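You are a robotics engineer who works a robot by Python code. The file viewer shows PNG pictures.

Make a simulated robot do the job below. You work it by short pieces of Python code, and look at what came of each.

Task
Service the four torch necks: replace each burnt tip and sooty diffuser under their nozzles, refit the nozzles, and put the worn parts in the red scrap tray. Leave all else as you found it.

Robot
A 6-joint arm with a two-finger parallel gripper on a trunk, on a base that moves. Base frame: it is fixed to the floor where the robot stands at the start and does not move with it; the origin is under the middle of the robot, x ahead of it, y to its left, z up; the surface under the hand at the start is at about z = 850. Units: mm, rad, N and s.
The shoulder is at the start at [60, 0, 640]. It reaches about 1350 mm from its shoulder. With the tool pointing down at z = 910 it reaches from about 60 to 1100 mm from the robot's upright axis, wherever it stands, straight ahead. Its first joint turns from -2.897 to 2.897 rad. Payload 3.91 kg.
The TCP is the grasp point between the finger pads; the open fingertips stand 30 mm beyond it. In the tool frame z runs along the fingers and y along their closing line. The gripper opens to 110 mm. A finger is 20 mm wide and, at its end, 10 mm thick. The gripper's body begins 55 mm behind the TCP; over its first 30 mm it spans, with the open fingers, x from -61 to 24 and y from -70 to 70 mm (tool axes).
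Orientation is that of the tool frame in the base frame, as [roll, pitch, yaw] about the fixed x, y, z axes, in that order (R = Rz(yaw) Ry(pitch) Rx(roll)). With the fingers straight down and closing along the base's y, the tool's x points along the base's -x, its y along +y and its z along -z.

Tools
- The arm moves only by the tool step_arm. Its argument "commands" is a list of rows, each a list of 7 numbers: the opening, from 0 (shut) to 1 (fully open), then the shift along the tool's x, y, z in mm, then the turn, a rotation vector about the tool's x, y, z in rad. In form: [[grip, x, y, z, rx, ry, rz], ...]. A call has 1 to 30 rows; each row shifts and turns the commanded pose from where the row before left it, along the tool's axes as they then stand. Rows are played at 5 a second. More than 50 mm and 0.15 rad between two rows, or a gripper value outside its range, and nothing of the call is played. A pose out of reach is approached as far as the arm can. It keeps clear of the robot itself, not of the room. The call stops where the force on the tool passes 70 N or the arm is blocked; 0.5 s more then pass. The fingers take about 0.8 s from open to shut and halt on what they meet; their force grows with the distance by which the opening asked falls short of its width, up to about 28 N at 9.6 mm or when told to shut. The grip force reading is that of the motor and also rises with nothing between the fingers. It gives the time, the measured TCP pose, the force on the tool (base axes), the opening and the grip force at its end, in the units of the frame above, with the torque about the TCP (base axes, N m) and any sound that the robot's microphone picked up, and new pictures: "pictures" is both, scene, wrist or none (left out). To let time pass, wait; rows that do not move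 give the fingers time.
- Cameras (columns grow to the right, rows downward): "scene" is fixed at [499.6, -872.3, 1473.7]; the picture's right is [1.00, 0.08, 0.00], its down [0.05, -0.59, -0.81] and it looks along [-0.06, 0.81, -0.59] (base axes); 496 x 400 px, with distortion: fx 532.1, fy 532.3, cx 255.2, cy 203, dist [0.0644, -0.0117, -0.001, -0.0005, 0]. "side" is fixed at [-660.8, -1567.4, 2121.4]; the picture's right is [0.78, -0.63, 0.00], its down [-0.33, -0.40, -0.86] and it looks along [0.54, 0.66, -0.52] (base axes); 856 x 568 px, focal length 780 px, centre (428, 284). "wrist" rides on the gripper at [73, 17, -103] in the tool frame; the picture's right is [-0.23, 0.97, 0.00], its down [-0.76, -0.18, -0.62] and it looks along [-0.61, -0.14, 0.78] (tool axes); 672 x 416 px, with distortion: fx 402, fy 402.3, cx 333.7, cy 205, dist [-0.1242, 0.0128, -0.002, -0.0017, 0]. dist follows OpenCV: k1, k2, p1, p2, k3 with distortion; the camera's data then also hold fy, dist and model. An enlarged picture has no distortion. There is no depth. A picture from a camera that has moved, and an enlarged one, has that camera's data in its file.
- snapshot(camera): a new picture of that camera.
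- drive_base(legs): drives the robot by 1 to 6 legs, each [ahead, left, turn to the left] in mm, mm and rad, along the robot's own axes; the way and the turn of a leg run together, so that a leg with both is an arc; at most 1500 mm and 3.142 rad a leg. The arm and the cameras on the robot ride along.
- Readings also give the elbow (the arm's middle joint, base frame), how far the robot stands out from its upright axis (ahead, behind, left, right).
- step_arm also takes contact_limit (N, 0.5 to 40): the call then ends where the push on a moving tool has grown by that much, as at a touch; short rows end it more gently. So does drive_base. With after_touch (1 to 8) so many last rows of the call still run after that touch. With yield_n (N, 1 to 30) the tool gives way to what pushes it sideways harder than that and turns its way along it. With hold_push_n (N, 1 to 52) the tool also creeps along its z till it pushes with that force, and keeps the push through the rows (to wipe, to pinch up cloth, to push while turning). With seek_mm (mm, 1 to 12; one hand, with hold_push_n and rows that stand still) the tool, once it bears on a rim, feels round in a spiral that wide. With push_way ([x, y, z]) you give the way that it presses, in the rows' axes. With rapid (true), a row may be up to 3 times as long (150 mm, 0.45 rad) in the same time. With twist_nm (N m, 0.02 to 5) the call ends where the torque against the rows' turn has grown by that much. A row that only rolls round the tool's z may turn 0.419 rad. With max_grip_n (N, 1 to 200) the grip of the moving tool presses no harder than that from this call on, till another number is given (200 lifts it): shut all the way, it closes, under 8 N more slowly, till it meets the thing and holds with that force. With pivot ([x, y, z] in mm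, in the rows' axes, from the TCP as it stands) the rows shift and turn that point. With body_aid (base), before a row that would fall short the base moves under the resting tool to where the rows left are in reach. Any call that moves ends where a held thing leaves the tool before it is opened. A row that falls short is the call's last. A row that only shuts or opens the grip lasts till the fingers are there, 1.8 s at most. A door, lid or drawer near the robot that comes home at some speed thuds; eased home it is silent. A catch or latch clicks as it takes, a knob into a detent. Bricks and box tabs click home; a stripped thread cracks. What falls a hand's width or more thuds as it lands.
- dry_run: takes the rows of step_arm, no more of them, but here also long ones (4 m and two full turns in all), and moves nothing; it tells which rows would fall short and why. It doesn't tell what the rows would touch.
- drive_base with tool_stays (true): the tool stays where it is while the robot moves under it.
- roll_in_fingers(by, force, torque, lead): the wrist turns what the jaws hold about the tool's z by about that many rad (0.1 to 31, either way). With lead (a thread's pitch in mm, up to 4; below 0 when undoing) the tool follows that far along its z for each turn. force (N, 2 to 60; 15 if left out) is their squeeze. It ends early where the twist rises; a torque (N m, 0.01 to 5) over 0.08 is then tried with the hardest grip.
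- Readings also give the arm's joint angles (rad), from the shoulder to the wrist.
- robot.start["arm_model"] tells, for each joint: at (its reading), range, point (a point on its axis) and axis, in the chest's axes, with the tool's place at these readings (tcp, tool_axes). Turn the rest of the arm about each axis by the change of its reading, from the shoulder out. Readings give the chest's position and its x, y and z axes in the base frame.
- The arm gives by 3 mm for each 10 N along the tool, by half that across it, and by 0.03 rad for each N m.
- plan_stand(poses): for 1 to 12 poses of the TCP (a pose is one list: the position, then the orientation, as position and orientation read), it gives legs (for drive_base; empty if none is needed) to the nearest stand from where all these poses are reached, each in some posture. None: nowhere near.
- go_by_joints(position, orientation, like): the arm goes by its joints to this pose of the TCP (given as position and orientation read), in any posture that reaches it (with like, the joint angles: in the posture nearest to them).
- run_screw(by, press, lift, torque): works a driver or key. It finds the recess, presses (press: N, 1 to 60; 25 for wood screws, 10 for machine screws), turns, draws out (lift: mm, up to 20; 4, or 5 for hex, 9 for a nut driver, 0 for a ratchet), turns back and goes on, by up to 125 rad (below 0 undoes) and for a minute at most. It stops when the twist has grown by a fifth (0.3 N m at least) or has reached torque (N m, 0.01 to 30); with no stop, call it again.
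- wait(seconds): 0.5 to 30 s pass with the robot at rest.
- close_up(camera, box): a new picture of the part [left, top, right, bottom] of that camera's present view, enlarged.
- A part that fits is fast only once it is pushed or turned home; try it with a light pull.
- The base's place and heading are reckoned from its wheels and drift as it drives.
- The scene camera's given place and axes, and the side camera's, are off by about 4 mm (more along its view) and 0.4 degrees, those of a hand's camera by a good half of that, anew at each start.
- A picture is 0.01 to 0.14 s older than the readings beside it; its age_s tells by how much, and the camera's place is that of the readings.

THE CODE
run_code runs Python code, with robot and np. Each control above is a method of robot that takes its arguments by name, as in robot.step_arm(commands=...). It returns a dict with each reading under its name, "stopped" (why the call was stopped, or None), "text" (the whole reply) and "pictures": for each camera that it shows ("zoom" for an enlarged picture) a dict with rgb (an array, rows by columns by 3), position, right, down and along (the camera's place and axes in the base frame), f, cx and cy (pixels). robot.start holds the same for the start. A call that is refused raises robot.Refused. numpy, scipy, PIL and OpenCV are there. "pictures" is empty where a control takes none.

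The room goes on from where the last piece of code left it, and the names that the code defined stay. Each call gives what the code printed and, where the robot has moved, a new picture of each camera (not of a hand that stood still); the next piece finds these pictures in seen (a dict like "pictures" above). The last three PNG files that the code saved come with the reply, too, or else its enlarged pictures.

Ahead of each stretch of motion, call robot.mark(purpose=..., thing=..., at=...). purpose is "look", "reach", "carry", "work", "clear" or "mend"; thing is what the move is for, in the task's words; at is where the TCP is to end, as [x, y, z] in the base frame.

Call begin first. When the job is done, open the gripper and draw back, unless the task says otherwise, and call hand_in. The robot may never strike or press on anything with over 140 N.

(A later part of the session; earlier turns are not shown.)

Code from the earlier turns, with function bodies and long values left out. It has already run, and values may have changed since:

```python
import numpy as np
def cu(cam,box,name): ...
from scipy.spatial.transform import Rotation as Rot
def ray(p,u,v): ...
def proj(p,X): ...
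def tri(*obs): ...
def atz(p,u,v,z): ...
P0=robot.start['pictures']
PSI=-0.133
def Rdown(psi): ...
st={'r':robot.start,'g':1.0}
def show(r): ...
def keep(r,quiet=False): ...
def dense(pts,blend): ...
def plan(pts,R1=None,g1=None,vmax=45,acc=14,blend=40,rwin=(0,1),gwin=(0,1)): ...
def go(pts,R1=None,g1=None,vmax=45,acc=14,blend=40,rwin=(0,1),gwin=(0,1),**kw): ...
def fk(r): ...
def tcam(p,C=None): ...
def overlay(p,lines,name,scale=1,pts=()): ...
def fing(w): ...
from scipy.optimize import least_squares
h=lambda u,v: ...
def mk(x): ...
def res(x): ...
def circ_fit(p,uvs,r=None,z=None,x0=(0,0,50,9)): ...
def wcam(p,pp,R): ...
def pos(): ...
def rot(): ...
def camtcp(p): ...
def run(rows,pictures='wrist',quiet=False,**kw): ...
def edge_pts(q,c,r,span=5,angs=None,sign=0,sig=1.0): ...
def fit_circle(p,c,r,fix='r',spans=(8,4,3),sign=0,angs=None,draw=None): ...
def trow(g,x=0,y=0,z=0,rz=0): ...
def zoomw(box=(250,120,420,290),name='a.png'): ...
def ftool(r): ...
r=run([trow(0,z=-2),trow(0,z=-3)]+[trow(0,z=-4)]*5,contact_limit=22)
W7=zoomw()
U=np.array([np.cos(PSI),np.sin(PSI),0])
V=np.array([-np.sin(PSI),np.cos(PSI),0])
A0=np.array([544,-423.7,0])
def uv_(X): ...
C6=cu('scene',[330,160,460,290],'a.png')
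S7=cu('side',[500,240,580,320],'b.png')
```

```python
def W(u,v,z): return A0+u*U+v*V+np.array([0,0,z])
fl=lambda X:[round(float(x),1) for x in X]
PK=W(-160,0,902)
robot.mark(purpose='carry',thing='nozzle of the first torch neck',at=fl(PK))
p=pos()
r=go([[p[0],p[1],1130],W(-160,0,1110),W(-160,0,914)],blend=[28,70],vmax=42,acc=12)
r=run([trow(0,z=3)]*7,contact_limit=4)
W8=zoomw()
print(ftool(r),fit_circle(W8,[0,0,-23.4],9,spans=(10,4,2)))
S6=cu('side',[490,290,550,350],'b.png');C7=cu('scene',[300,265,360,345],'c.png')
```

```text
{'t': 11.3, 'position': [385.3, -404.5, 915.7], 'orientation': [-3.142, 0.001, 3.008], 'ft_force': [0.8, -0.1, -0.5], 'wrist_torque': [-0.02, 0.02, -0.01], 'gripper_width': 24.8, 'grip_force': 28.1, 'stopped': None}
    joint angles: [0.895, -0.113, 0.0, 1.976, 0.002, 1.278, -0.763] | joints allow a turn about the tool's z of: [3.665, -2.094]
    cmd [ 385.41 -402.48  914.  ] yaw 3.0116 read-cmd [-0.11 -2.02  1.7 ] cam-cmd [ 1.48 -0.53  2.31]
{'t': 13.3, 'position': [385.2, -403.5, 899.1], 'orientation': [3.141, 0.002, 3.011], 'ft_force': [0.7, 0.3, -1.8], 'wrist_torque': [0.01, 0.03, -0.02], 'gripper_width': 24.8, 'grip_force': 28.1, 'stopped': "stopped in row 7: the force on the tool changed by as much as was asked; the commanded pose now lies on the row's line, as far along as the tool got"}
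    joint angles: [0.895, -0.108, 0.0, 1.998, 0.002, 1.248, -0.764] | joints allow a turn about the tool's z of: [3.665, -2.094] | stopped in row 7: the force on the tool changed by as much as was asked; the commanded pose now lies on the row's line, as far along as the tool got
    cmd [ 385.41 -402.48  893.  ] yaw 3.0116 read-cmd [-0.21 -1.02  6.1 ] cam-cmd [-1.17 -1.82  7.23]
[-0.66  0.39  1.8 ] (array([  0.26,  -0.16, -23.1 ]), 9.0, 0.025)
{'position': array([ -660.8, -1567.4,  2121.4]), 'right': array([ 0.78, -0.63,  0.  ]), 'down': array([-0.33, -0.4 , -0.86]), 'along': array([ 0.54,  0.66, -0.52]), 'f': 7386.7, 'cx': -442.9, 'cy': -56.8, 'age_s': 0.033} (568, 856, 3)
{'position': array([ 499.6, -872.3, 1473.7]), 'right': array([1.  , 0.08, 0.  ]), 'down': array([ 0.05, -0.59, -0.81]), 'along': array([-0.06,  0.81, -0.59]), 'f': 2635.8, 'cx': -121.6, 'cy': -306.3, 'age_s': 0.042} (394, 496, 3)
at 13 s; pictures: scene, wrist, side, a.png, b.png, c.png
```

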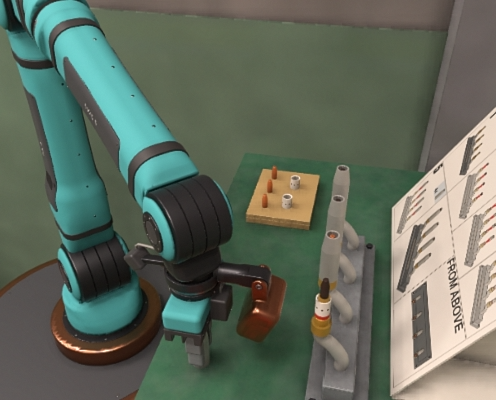

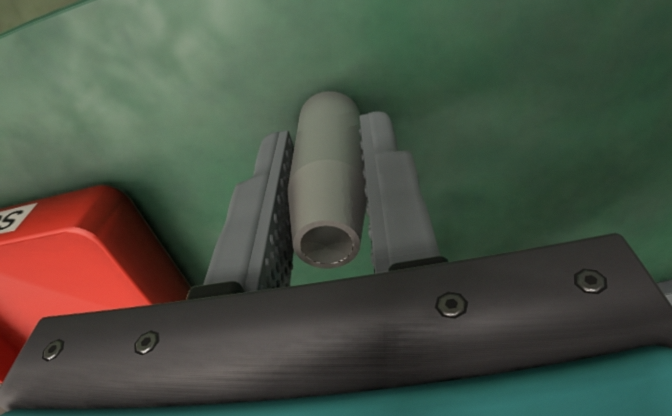

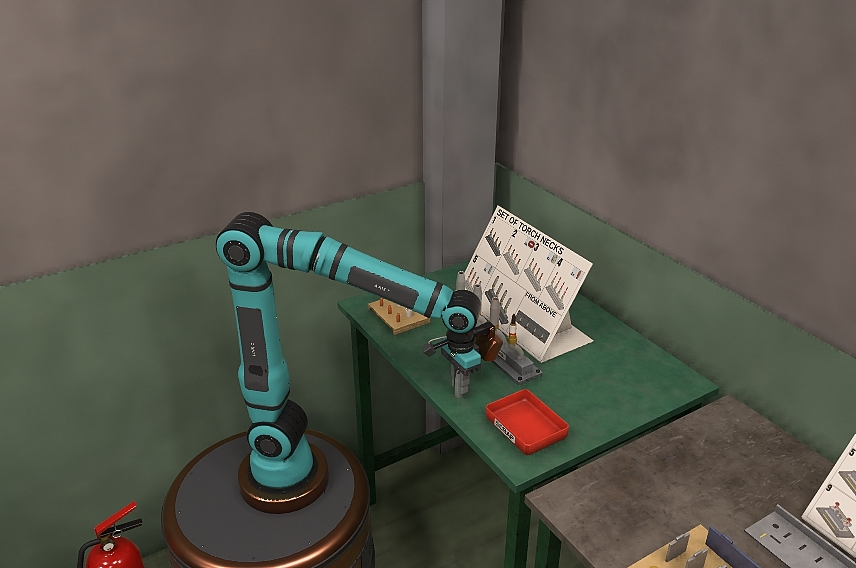

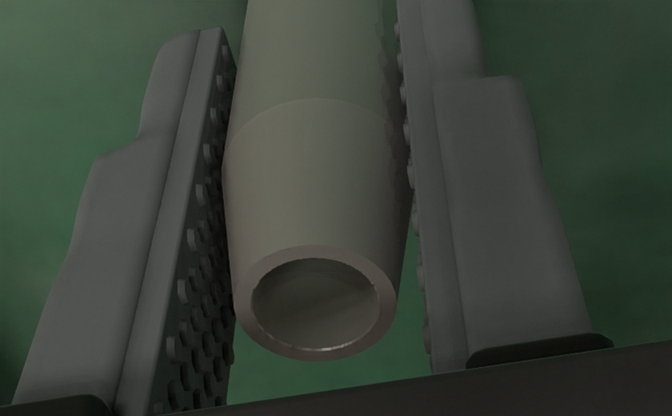

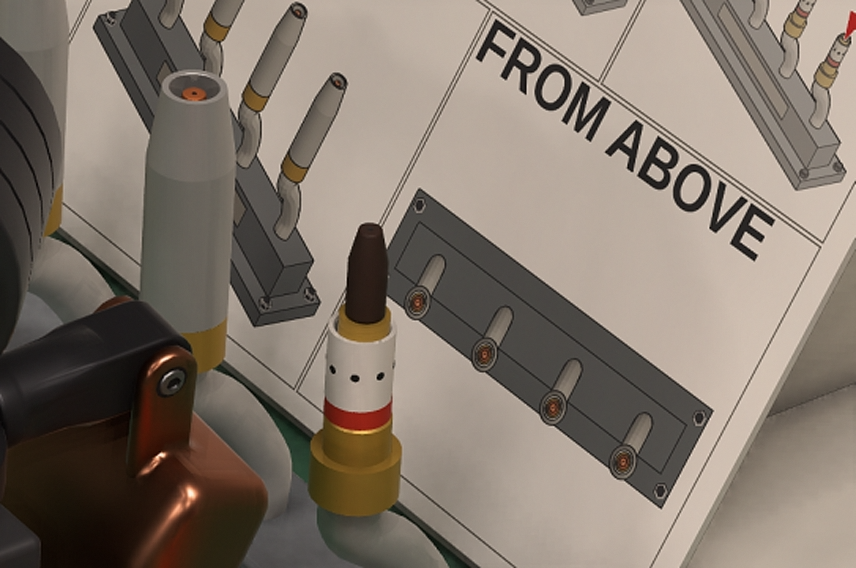

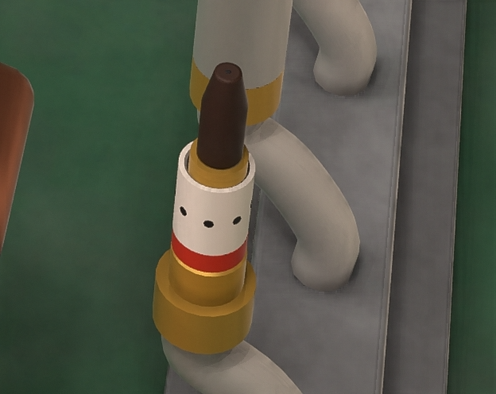

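```python
st['p']=np.array([385.41-.3,-402.48-1.6,899.5])
park={'A':pos()}
def run(rows,pictures='wrist',quiet=False,**kw):
    kw['pictures']=pictures
    for i in range(0,len(rows),30):
        part=rows[i:i+30]
        r=robot.step_arm(commands=part,**kw)
        st['g']=part[-1][0]
        keep(r,quiet)
        p0=st['p'].copy()
        for w in part:
            st['p']=st['p']+st['R'].apply(w[1:4]);st['R']=st['R']*Rot.from_rotvec(w[4:7])
        m=(np.array(r['position'])+(camtcp(r['pictures']['wrist']) if 'wrist' in r['pictures'] else np.array(r['position'])))/2
        if r['stopped'] or 'hold_push_n' in kw:
            if np.linalg.norm((st['p']-p0)[:2])<2: st['p'][2]=m[2]
            else: st['p']=m
        if not quiet: print('    cmd',st['p'],'yaw %.4f'%st['R'].as_euler('xyz')[2],'meas-cmd',m-st['p'])
        if r['stopped']: break
    return r
N={'A':np.array([544.2,-424.0,1042.5])}
robot.mark(purpose='clear',thing='nozzle of the first torch neck',at=fl(pos()+[0,0,70]))
r=run([trow(.30),trow(.36)],quiet=True)
p=pos()
robot.mark(purpose='reach',thing='burnt tip of the first torch neck',at=fl([*N['A'][:2],1047]))
r=go([[p[0],p[1],1095],[*N['A'][:2],1110],[*N['A'][:2],1047]],g1=24/110,gwin=(0.3,0.8),blend=[70,30],vmax=42,acc=12)
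W9=zoomw((265,90,395,220))
```

```text
{'t': 17.1, 'position': [544.4, -423.5, 1047.4], 'orientation': [-3.141, 0.0, 3.009], 'ft_force': [-0.2, -0.8, -0.3], 'wrist_torque': [0.0, 0.03, -0.02], 'gripper_width': 24.7, 'grip_force': 0.0, 'stopped': None}
    joint angles: [0.719, 0.075, 0.0, 1.529, 0.0, 1.532, -0.586] | joints allow a turn about the tool's z of: [3.491, -2.269]
    cmd [ 544.2 -424.  1047. ] yaw 3.0116 meas-cmd [0.58 0.85 0.57]
at 17 s; pictures: scene, wrist, side, a.png
```

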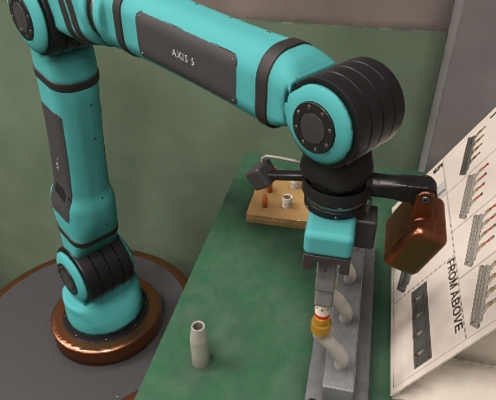

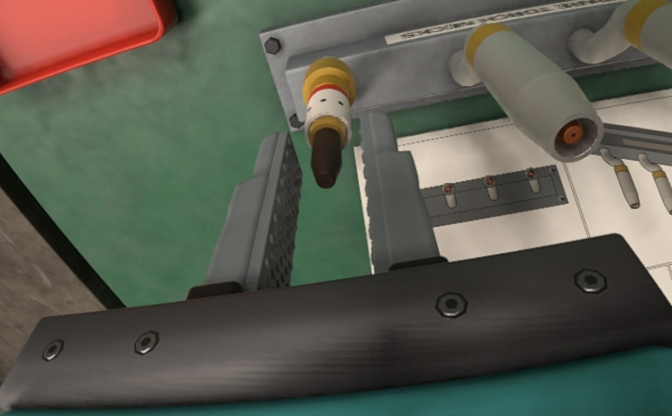

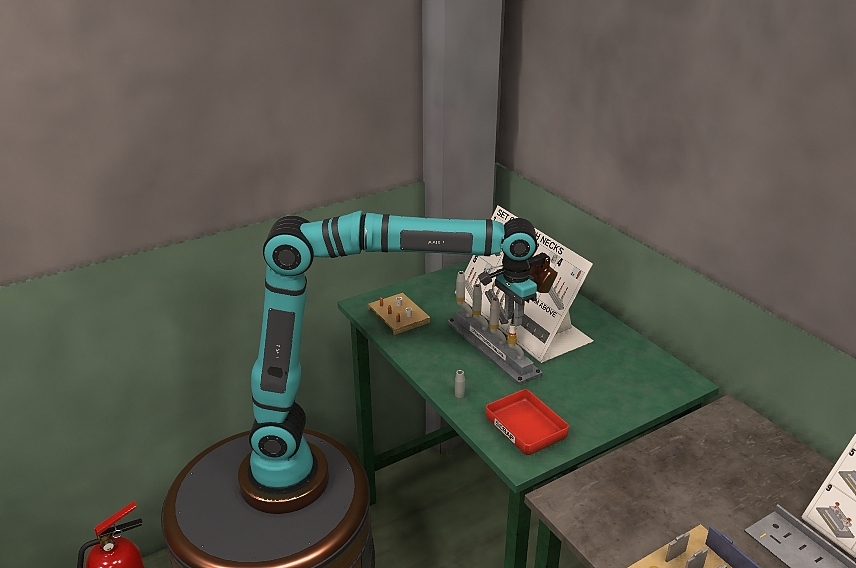

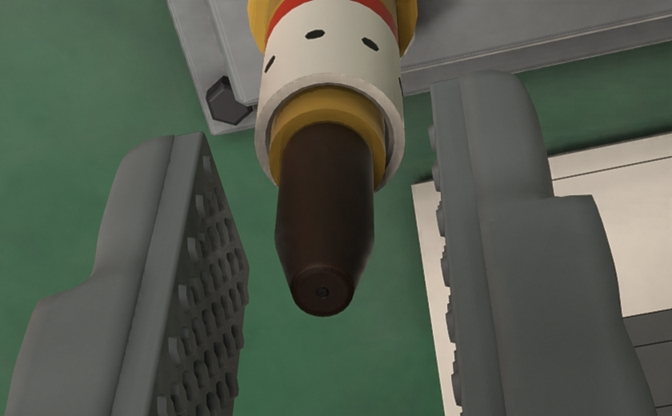

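```python
W10=zoomw((260,50,400,195),'a.png');W11=zoomw((520,95,630,175),None)
B_=fit_circle(W11,atz(tcam(seen['wrist']),575,134,4.5),9,spans=(12,6,3,2),draw='b.png');print(B_)
q=tcam(W9)
for z in (5,6,7,8,9): print(z,atz(q,322,292,z))
W_=W10
def circ(c,r,n=50,a0=0,a1=2*np.pi): return [np.array(c,float)+r*np.array([np.cos(a),np.sin(a),0]) for a in np.linspace(a0,a1,n)]
overlay(tcam(W10),[circ([0,0,7.5],3),circ([0,0,35.5],5),circ([0,0,35.5],6.5),circ([0,0,39.5],9),circ([0,0,80],12.5)],'a.png',2)
```

```text
(array([ 2.79, 78.31,  4.72]), 9.0, 0.056)
5 [ 1.7  -0.61  5.  ]
6 [ 1.02 -0.79  6.  ]
7 [ 0.34 -0.98  7.  ]
8 [-0.35 -1.16  8.  ]
9 [-1.03 -1.35  9.  ]
at 17 s; pictures: b.png, a.png
```

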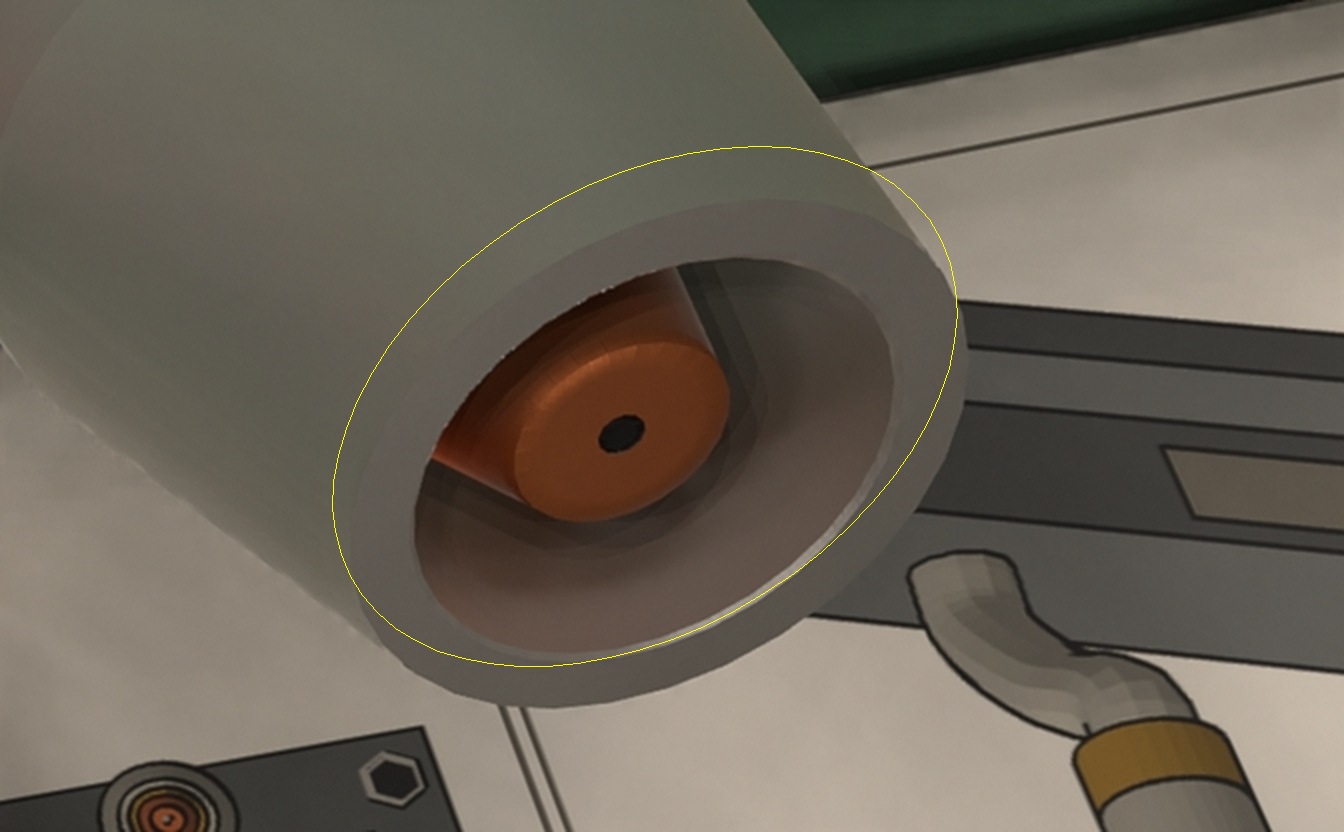

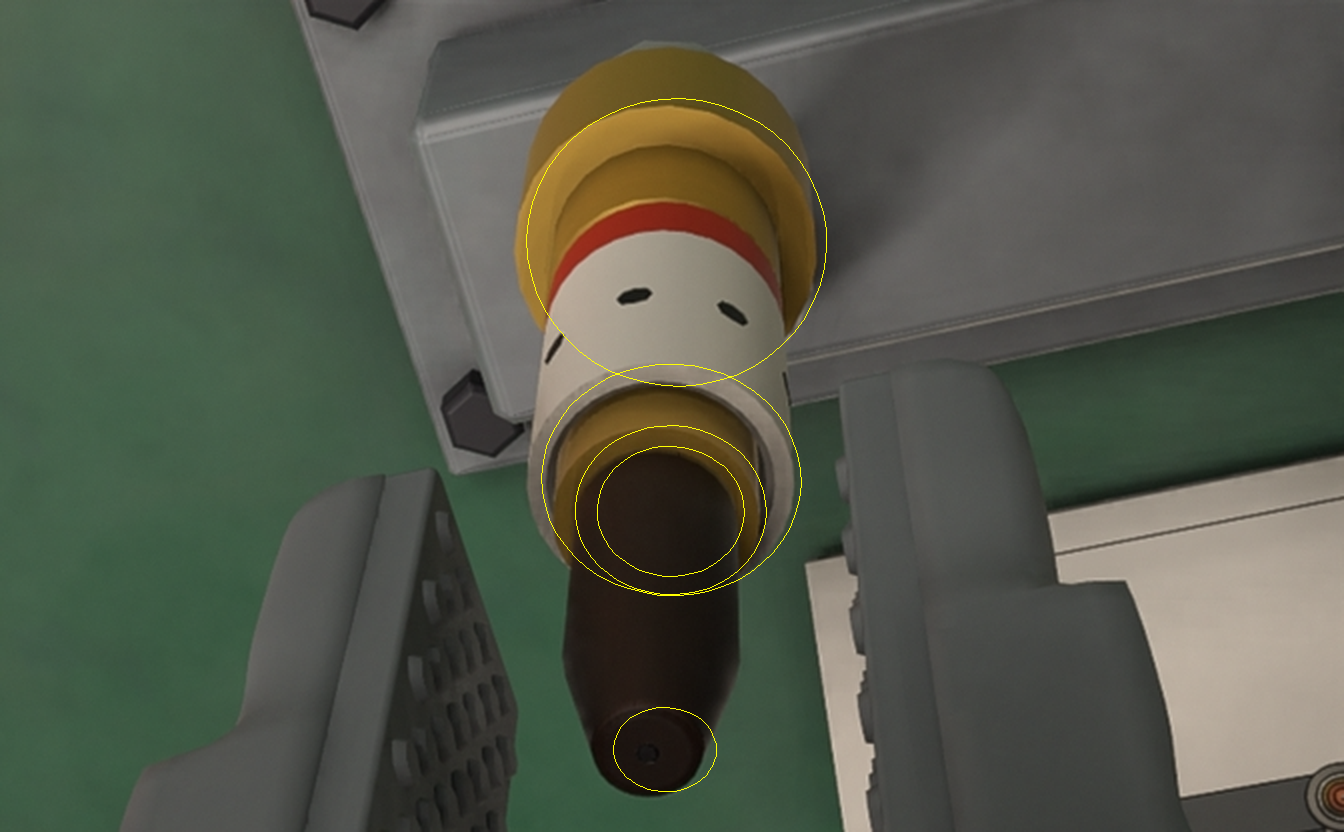

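```python
def fit_pts(p,uvs,r=None,z=None,xy=None):
    q=tcam(p);D=np.array([ray(q,u,v)[1] for u,v in uvs]);o=q['position']
    def f(x):
        X=o+D*((x[2]-o[2])/D[:,2])[:,None];e=list(np.linalg.norm(X[:,:2]-x[:2],axis=1)-x[3])
        if r is not None:e.append(100*(x[3]-r))
        if z is not None:e.append(100*(x[2]-z))
        if xy is not None:e+=list(100*(x[:2]-xy))
        return e
    X0=o+D*(((z if z is not None else 30)-o[2])/D[:,2])[:,None]
    s=least_squares(f,np.r_[X0.mean(0),r or 8]);return s.x
H=lambda L:[h(*x) for x in L]
b=fit_pts(W11,H([(353,560),(550,707),(968,360),(770,199),(500,312),(830,597)]),r=9);print(b)
print('B',fit_circle(W11,b[:3],9,spans=(4,3,2)))
zB=fit_circle(W11,b[:3],9,spans=(4,3,2))[0]
o,d=ray(tcam(W11),*h(621,433));t=((zB-o)[:2]@d[:2])/(d[:2]@d[:2]);print('B tip top',o+t*d)
an=np.radians(np.linspace(-80,110,60))
print('band',fit_circle(W10,[-.3,-1,80],12.5,spans=(4,3,2),angs=an))
print('diff top',fit_circle(W10,[-.3,-1,39.5],9,spans=(4,3,2),angs=np.radians(np.linspace(-110,130,60))))
xy=np.array([-.3,-1.05])
print('holder top',fit_pts(W10,H([(568,490),(600,445),(660,426),(720,448),(748,500)]),xy=xy))
print('tip base',fit_pts(W10,H([(580,510),(610,463),(658,450),(705,465),(735,510)]),xy=xy))
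print('diff bottom',fit_pts(W10,H([(552,303),(590,255),(665,230),(740,255),(780,305)]),xy=xy))
print('ring bottom',fit_pts(W10,H([(556,270),(600,222),(668,201),(735,222),(776,275)]),xy=xy))
print('tip shoulder',fit_pts(W10,H([(563,655),(740,655)]),xy=xy,z=17))
```

```text
[-0.12 79.95  6.19  9.  ]
B (array([ 0.69, 79.23,  5.12]), 9.0, 0.014)
B tip top [ 0.7  79.24  7.22]
band (array([ 0.12, -0.94, 78.64]), 12.5, 0.021)
diff top (array([ 2.11, -0.24, 35.47]), 9.0, 0.015)
holder top [-0.3  -1.05 36.92  6.25]
tip base [-0.3  -1.05 35.36  5.32]
diff bottom [-0.3  -1.05 62.31  9.39]
ring bottom [-0.3  -1.05 68.02  9.34]
tip shoulder [-0.3  -1.05 17.    5.53]
at 17 s; pictures: none, as the robot has not moved
```

```python
r=run([trow(17/110,0.2,-0.9,2.0)])
W12=zoomw((260,50,400,195),None)
print('band',fit_circle(W12,[0,0,76.6],12.5,spans=(5,3,2),angs=an))
robot.mark(purpose='work',thing='burnt tip of the first torch neck',at=fl(pos()))
r=keep(robot.roll_in_fingers(by=-12.6,force=25,torque=0.3,lead=-1.0));print(r['text'])
W13=zoomw((260,50,400,195),'a.png')
S6=cu('side',[490,290,550,350],'b.png')
```

```text
{'t': 17.8, 'position': [543.6, -423.7, 1045.5], 'orientation': [-3.141, 0.0, 3.009], 'ft_force': [0.5, 0.0, -0.8], 'wrist_torque': [-0.03, 0.0, -0.02], 'gripper_width': 16.6, 'grip_force': 0.1, 'stopped': None}
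    joint angles: [0.721, 0.075, 0.0, 1.534, 0.0, 1.531, -0.588] | joints allow a turn about the tool's z of: [3.491, -2.269]
    cmd [ 543.89 -424.87 1045.  ] yaw 3.0116 meas-cmd [-0.04  0.5   0.63]
band (array([-0.77,  0.22, 76.25]), 12.5, 0.022)
{'t': 25.4, 'position': [544.0, -424.3, 1050.0], 'orientation': [-3.138, 0.002, -1.351], 'ft_force': [0.6, -0.1, -0.5], 'wrist_torque': [0.01, -0.01, -0.03], 'gripper_width': 9.6, 'grip_force': 23.2, 'stopped': 'it has come off its thread and is still held'}
    joint angles: [0.723, 0.077, 0.0, 1.522, 0.003, 1.539, -2.513] | fingers rolled: -1.92 | strokes: 2 | stopped: it has come off its thread and is still held
t: 25.4
position: [544.0, -424.3, 1050.0]
orientation: [-3.138, 0.002, -1.351]
ft_force: [0.6, -0.1, -0.5]
wrist_torque: [0.01, -0.01, -0.03]
gripper_width: 9.6
grip_force: 23.2
joint angles: [0.723, 0.077, 0.0, 1.522, 0.003, 1.539, -2.513]
elbow: [130.0, -57.8, 1226.7]
robot x, y, heading: [1.1, -0.4, -0.002]
stands out: [604.0, 305.0, 305.0, 526.0]
chest position: [61.9, -1.6, 639.4]
chest axes: [[1.0, 0.0, -0.0028], [0.0, 1.0, 0.0016], [0.0028, -0.0016, 1.0]]
fingers rolled: -1.92
strokes: 2
stopped: it has come off its thread and is still held
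{'position': array([ -660.8, -1567.4,  2121.4]), 'right': array([ 0.78, -0.63,  0.  ]), 'down': array([-0.33, -0.4 , -0.86]), 'along': array([ 0.54,  0.66, -0.52]), 'f': 7386.7, 'cx': -442.9, 'cy': -56.8, 'age_s': 0.029} (568, 856, 3)
at 25 s; pictures: scene, wrist, side, a.png, b.png
```

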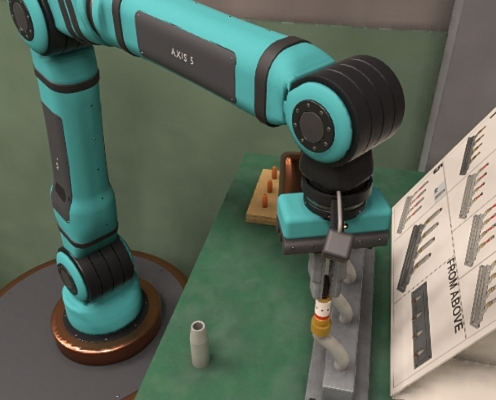

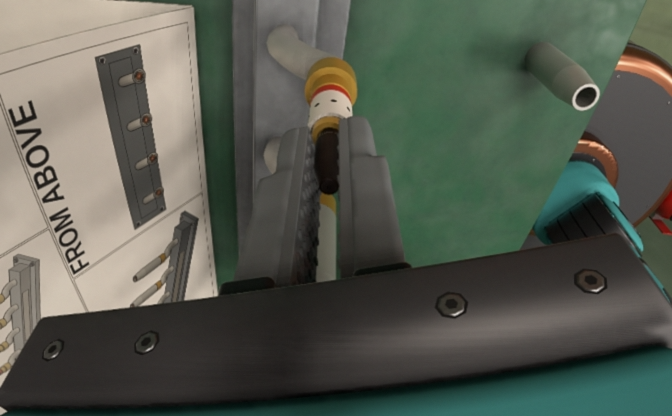

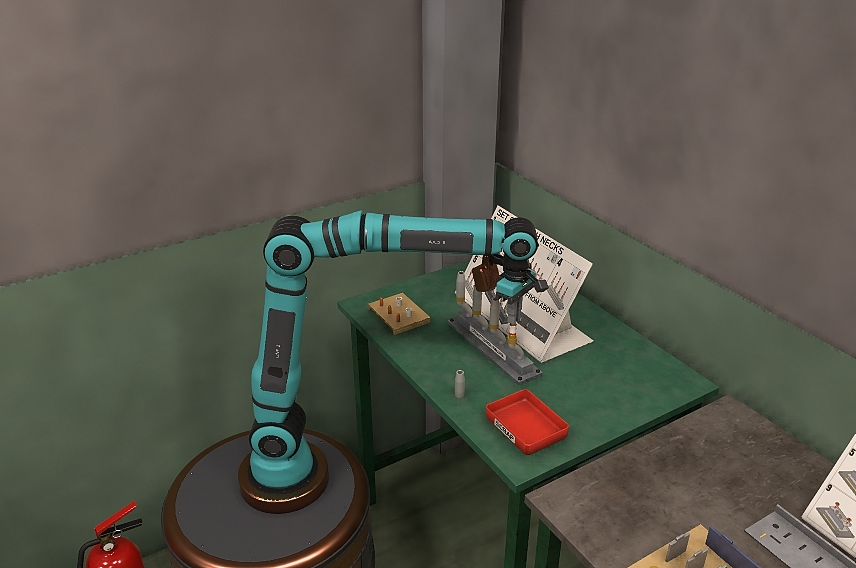

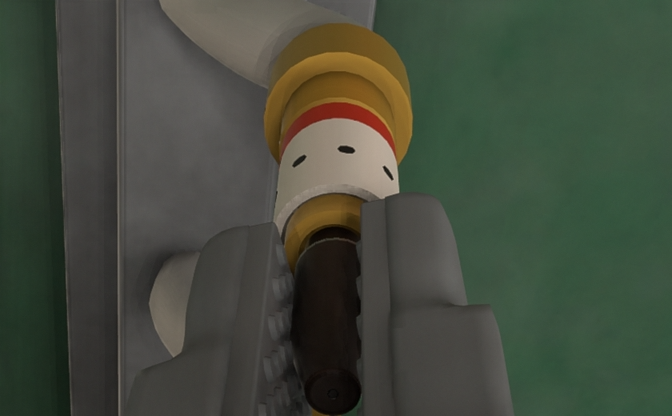

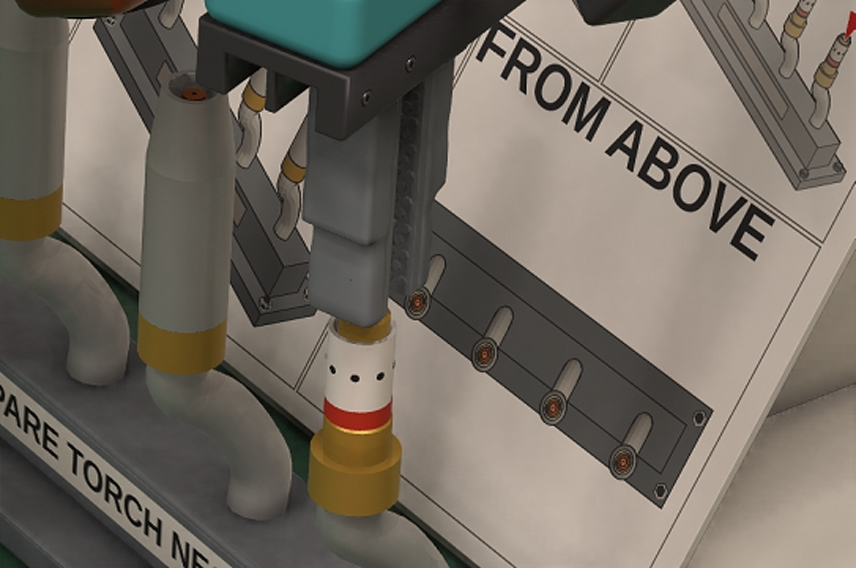

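```python
b13=fit_circle(W13,[0,0,81],12.5,spans=(6,3,2),angs=an,draw='c.png');print('band',b13)
q=tcam(W13)
for z in (4.5,5,5.5):print(atz(q,333,393,z))
st['R']=rot()*Rot.from_rotvec([0,0,-1.92]);st['p']=np.array([543.9,-424.8,1049.7]);st['g']=0.0
print(rot().as_euler('xyz'))
TR=np.array([432,-601,0.])
drop=lambda du,dv,z:TR+du*U+dv*V+[0,0,z]
tg=drop(20,-35,905)
robot.mark(purpose='carry',thing='burnt tip to the red scrap tray',at=fl(tg))
p=pos()
rows=plan([p+[0,0,48],[tg[0],tg[1],1075],tg],Rdown(PSI+0.003),None,vmax=40,acc=12,blend=[28,110],rwin=(0.06,0.85))
print(len(rows));print(robot.dry_run(commands=rows)['text'])
```

```text
band (array([-0.71, -0.24, 80.98]), 12.5, 0.03)
[-0.46  0.02  4.5 ]
[-0.82 -0.07  5.  ]
[-1.17 -0.16  5.5 ]
[-3.14  0.   -1.35]
27
every row is in reach
at 25 s; pictures: scene, wrist, side, c.png
```

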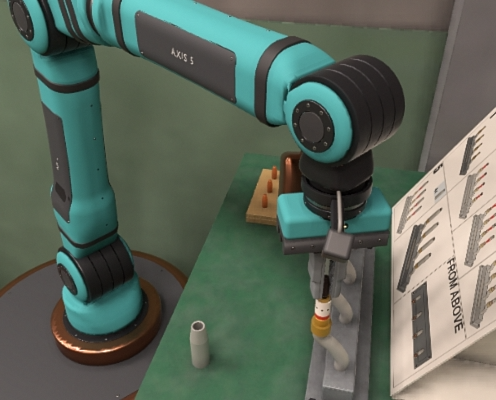

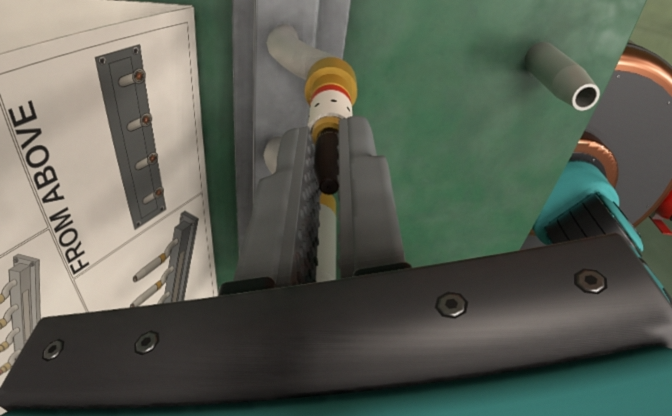

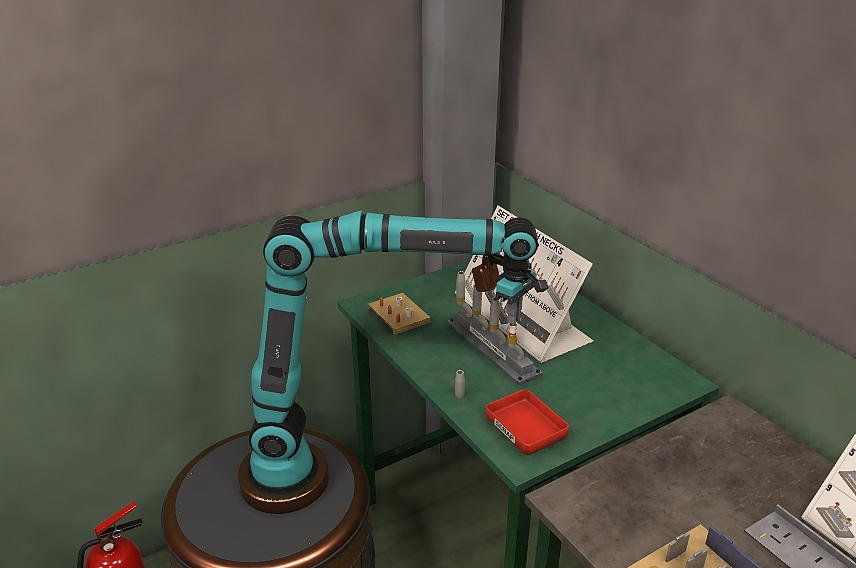

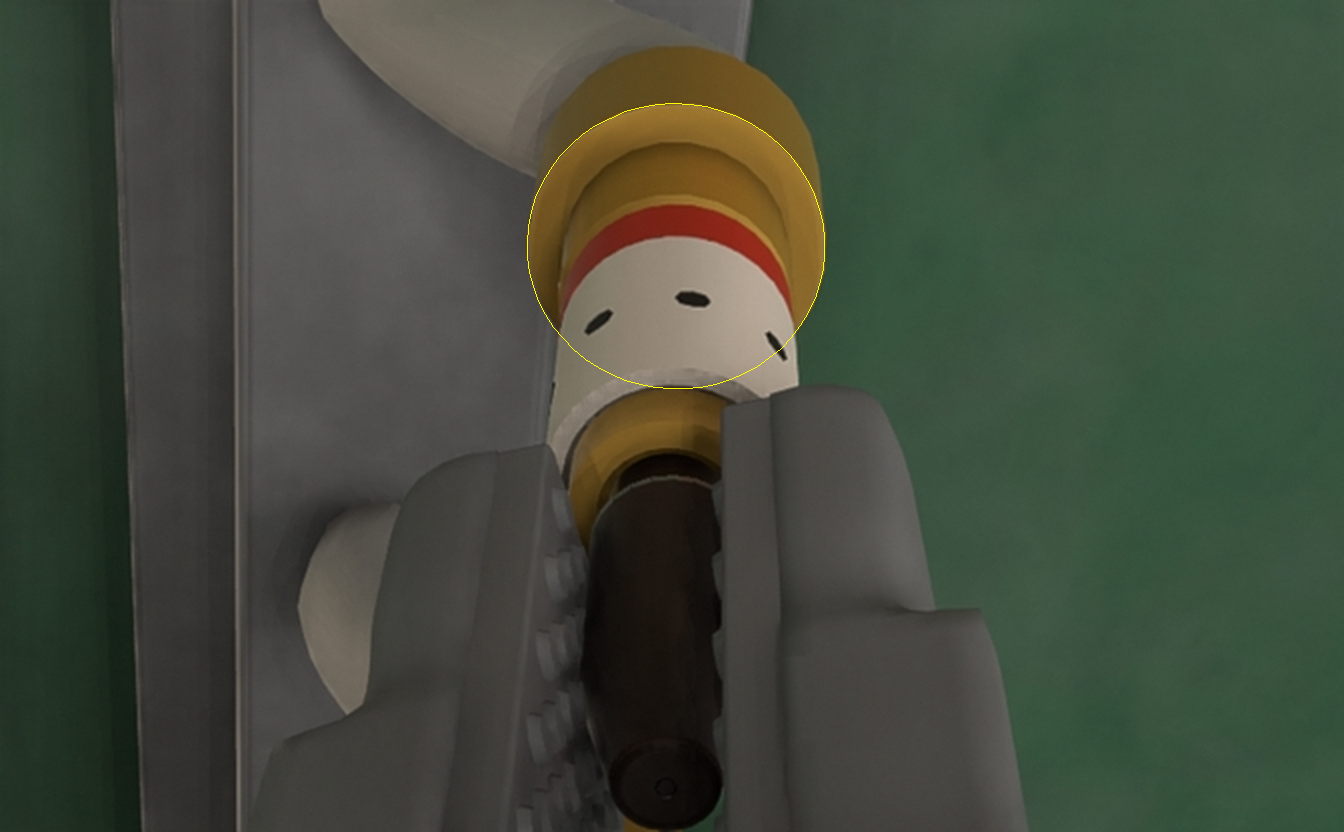

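```python
r=run(rows)
S8=cu('side',[505,395,565,455],'a.png');W14=zoomw((260,50,400,195),'b.png');C8=cu('scene',[300,265,360,345],'c.png')
```

```text
{'t': 31.0, 'position': [447.5, -638.4, 905.9], 'orientation': [-3.14, 0.0, 3.013], 'ft_force': [-0.8, 0.1, -0.6], 'wrist_torque': [0.02, 0.02, 0.04], 'gripper_width': 9.6, 'grip_force': 22.5, 'stopped': None}
    joint angles: [1.028, 0.265, 0.0, 1.548, 0.002, 1.321, -0.901] | joints allow a turn about the tool's z of: [3.84, -2.094]
    cmd [ 447.18 -638.34  905.  ] yaw 3.0116 meas-cmd [ 0.86 -0.28  1.  ]
{'position': array([ -660.8, -1567.4,  2121.4]), 'right': array([ 0.78, -0.63,  0.  ]), 'down': array([-0.33, -0.4 , -0.86]), 'along': array([ 0.54,  0.66, -0.52]), 'f': 7386.7, 'cx': -584.9, 'cy': -1050.8, 'age_s': 0.031} (568, 856, 3)
{'position': array([ 499.6, -872.3, 1473.7]), 'right': array([1.  , 0.08, 0.  ]), 'down': array([ 0.05, -0.59, -0.81]), 'along': array([-0.06,  0.81, -0.59]), 'f': 2635.8, 'cx': -121.6, 'cy': -306.3, 'age_s': 0.039} (394, 496, 3)
at 31 s; pictures: scene, wrist, side, a.png, b.png, c.png
```

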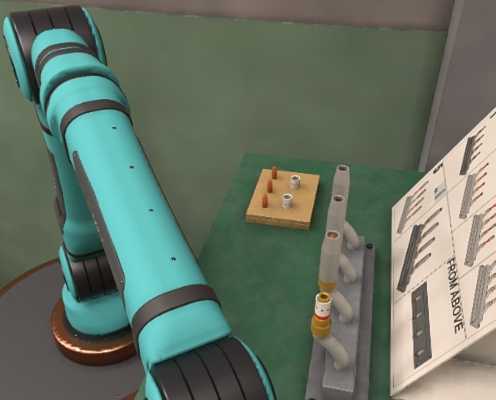

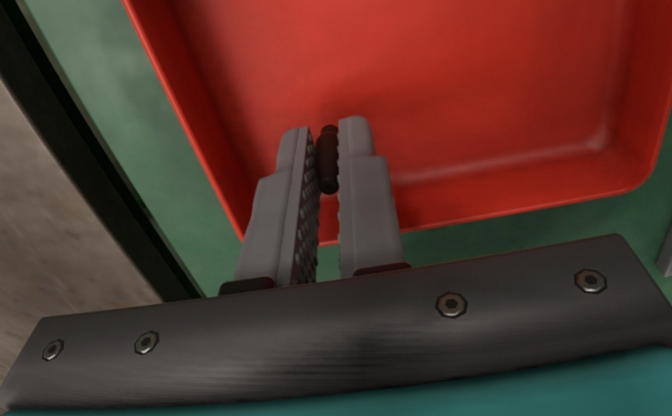

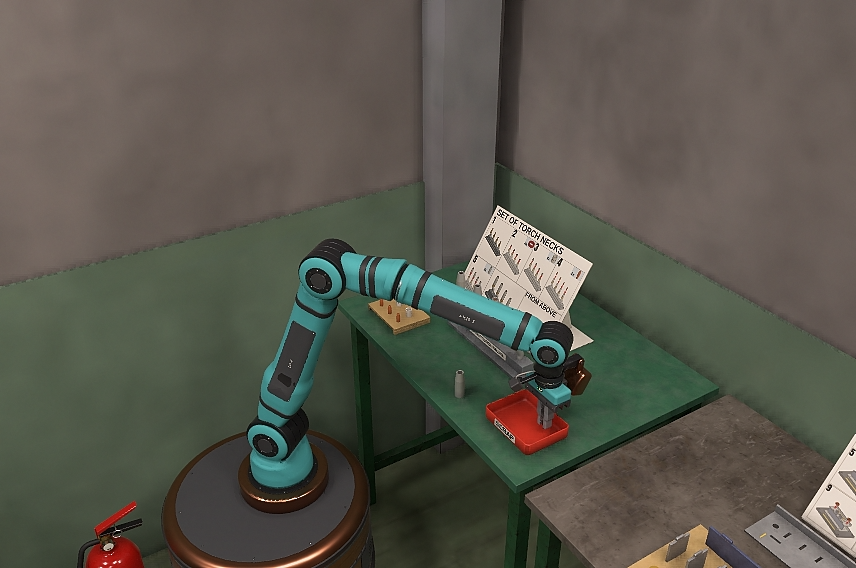

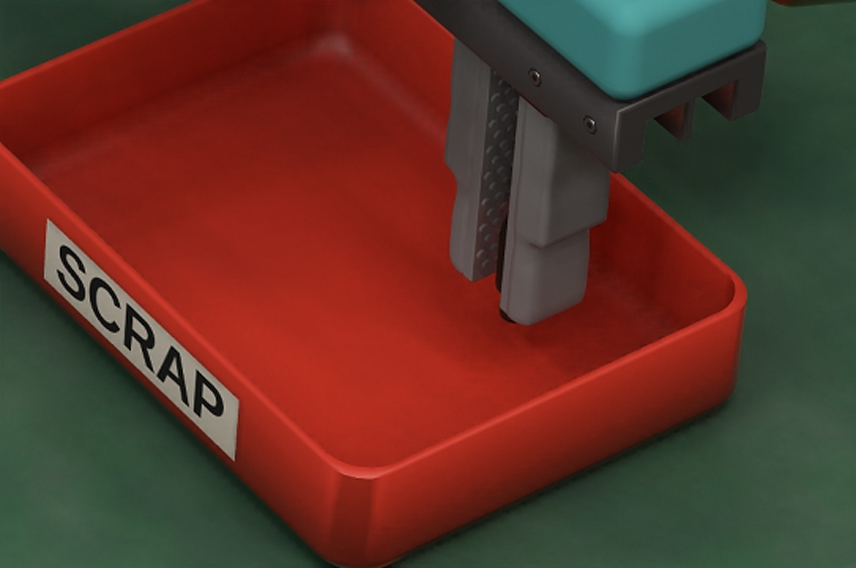

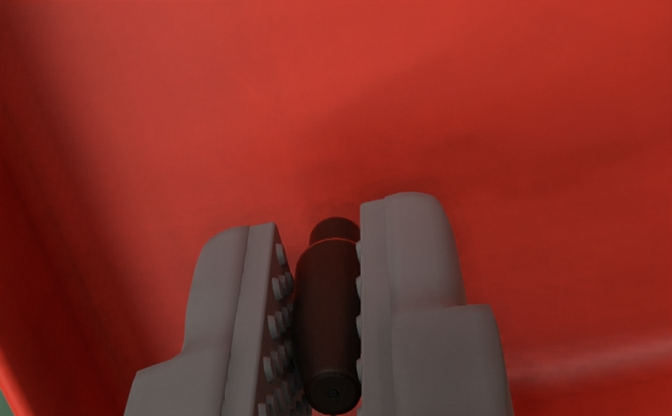

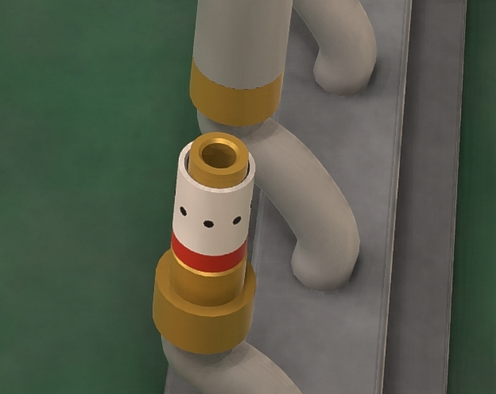

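```python
r=run([trow(0,z=4),trow(0,z=3)],contact_limit=4)
robot.mark(purpose='clear',thing='burnt tip in the scrap tray',at=fl(pos()+[0,0,60]))
r=run([trow(.16),trow(.22)],quiet=True)
OFF=np.array([-1,4.9,-6.3])
TIP=[np.array(x)+OFF for x in ([453.4,-64.5,902.6],[459.9,-15.3,902.6],[466.3,34,902.6])]
DIF=[np.array([494.9,-60.4,897.8])+OFF]
robot.mark(purpose='reach',thing='new tip on the board',at=fl(TIP[0]+[0,0,6]))
p=pos();t=TIP[0]
r=go([[p[0],p[1],1040],[t[0],t[1],1040],[t[0],t[1],940]],g1=24/110,blend=[100,70],vmax=48,acc=14)
W15=zoomw((260,50,400,195),'a.png');C9=cu('scene',[240,160,325,230],'b.png')
```

```text
{'t': 31.9, 'position': [446.1, -637.3, 898.9], 'orientation': [-3.141, 0.003, 3.014], 'ft_force': [0.2, 0.1, 0.2], 'wrist_torque': [0.0, 0.0, -0.01], 'gripper_width': 9.6, 'grip_force': 22.5, 'stopped': None}
    joint angles: [1.028, 0.265, 0.0, 1.56, 0.002, 1.311, -0.901] | joints allow a turn about the tool's z of: [3.84, -2.094]
    cmd [ 447.18 -638.34  898.  ] yaw 3.0116 meas-cmd [-0.46  0.81  0.48]
{'t': 38.0, 'position': [451.8, -59.1, 941.6], 'orientation': [-3.141, 0.0, 3.012], 'ft_force': [-0.5, -0.1, 0.6], 'wrist_torque': [0.01, 0.0, 0.02], 'gripper_width': 24.6, 'grip_force': 0.1, 'stopped': None}
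    joint angles: [0.152, -0.333, 0.0, 2.112, 0.0, 1.361, -0.024] | joints allow a turn about the tool's z of: [2.967, -2.967]
    cmd [452.4 -59.6 940. ] yaw 3.0116 meas-cmd [-0.16  0.17  1.53]
{'position': array([ 499.6, -872.3, 1473.7]), 'right': array([1.  , 0.08, 0.  ]), 'down': array([ 0.05, -0.59, -0.81]), 'along': array([-0.06,  0.81, -0.59]), 'f': 3000.1, 'cx': 94.0, 'cy': 242.1, 'age_s': 0.021} (394, 496, 3)
at 38 s; pictures: scene, wrist, side, a.png, b.png
```

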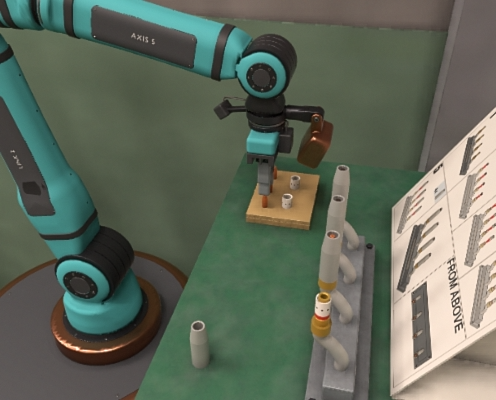

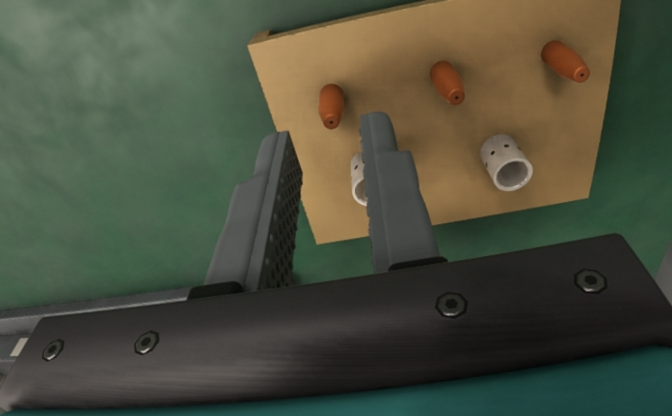

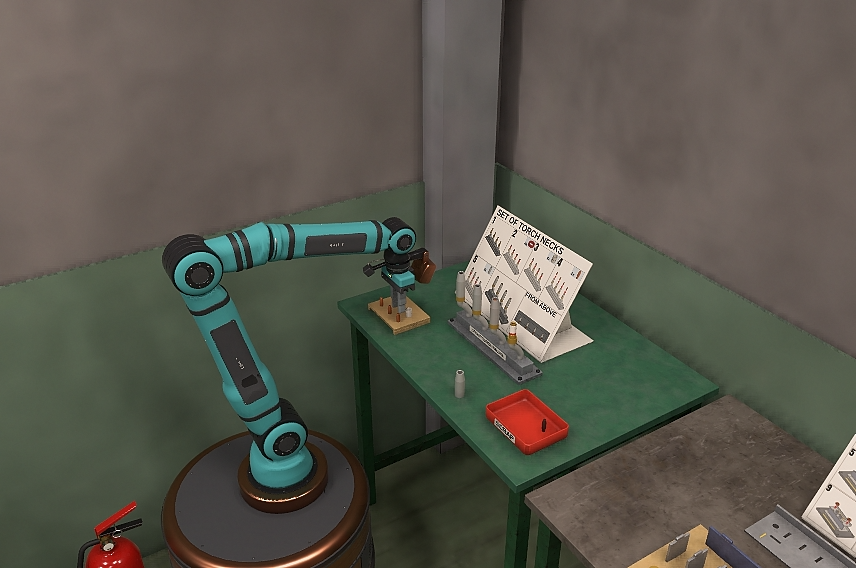

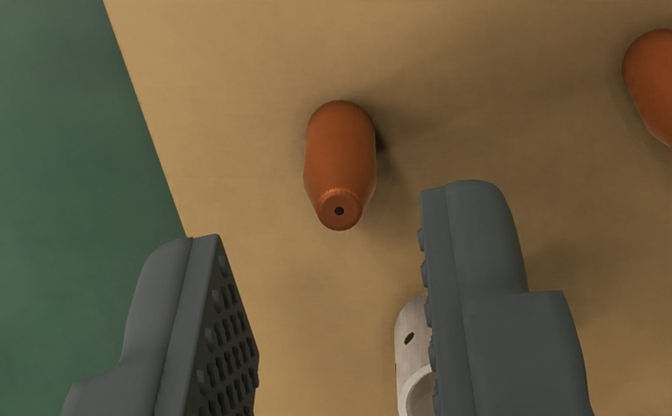

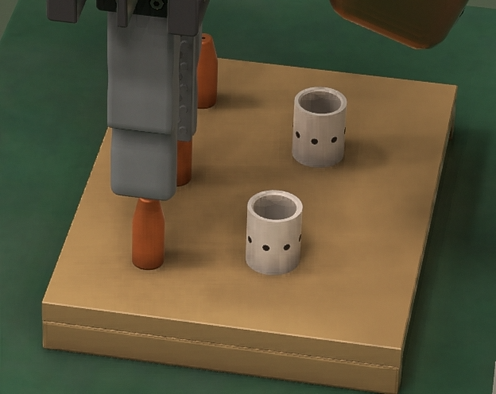

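```python
W16=zoomw((420,30,600,200),'a.png')
from scipy.ndimage import label,center_of_mass
def dark_spot(p,uv,rad=9):
    g=p['rgb'][...,0].astype(float);u,v=int(round(uv[0])),int(round(uv[1]))
    w=g[v-rad:v+rad+1,u-rad:u+rad+1];th=(w.min()+np.median(w))/2;m=np.clip(th-w,0,None)
    cy,cx=center_of_mass(m);return (u-rad+cx,v-rad+cy)
qq=tcam(seen['wrist'])
o1=dark_spot(W15,(339,211))
o2=dark_spot(W16,proj(tcam(W16),atz(qq,457,99,45)),6);o3=dark_spot(W16,proj(tcam(W16),atz(qq,584,77,45)),6)
print(o1,o2,o3)
for z in (42,44,46,48):
    a,b,c=atz(tcam(W15),*o1,z),atz(tcam(W16),*o2,z),atz(tcam(W16),*o3,z);print(a,b,c,np.linalg.norm(a-b),np.linalg.norm(c-a))
print(fit_circle(W16,atz(qq,513,174,50),9.3,spans=(8,4,2),draw='b.png'))
```

```text
(np.float64(338.85916359163593), np.float64(210.49015990159901)) (np.float64(192.57388809182208), np.float64(181.7274031563845)) (np.float64(508.5780856423174), np.float64(116.73299748110831))
[ 3.3   1.23 42.  ] [ 3.41 50.18 42.  ] [ 3.46 99.33 42.  ] 48.94445459876145 98.09350241772643
[ 2.31  0.99 44.  ] [ 2.42 50.62 44.  ] [  2.48 100.46  44.  ] 49.631813782441995 99.4710940223108
[ 1.32  0.74 46.  ] [ 1.44 51.06 46.  ] [  1.49 101.59  46.  ] 50.31917296612252 100.84868562689512
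[ 0.33  0.49 48.  ] [ 0.45 51.5  48.  ] [  0.5  102.72  48.  ] 51.00653214980306 102.22627723147947
(array([-45.76,  77.3 ,  51.74]), 9.3, 0.016)
at 38 s; pictures: a.png, b.png
```

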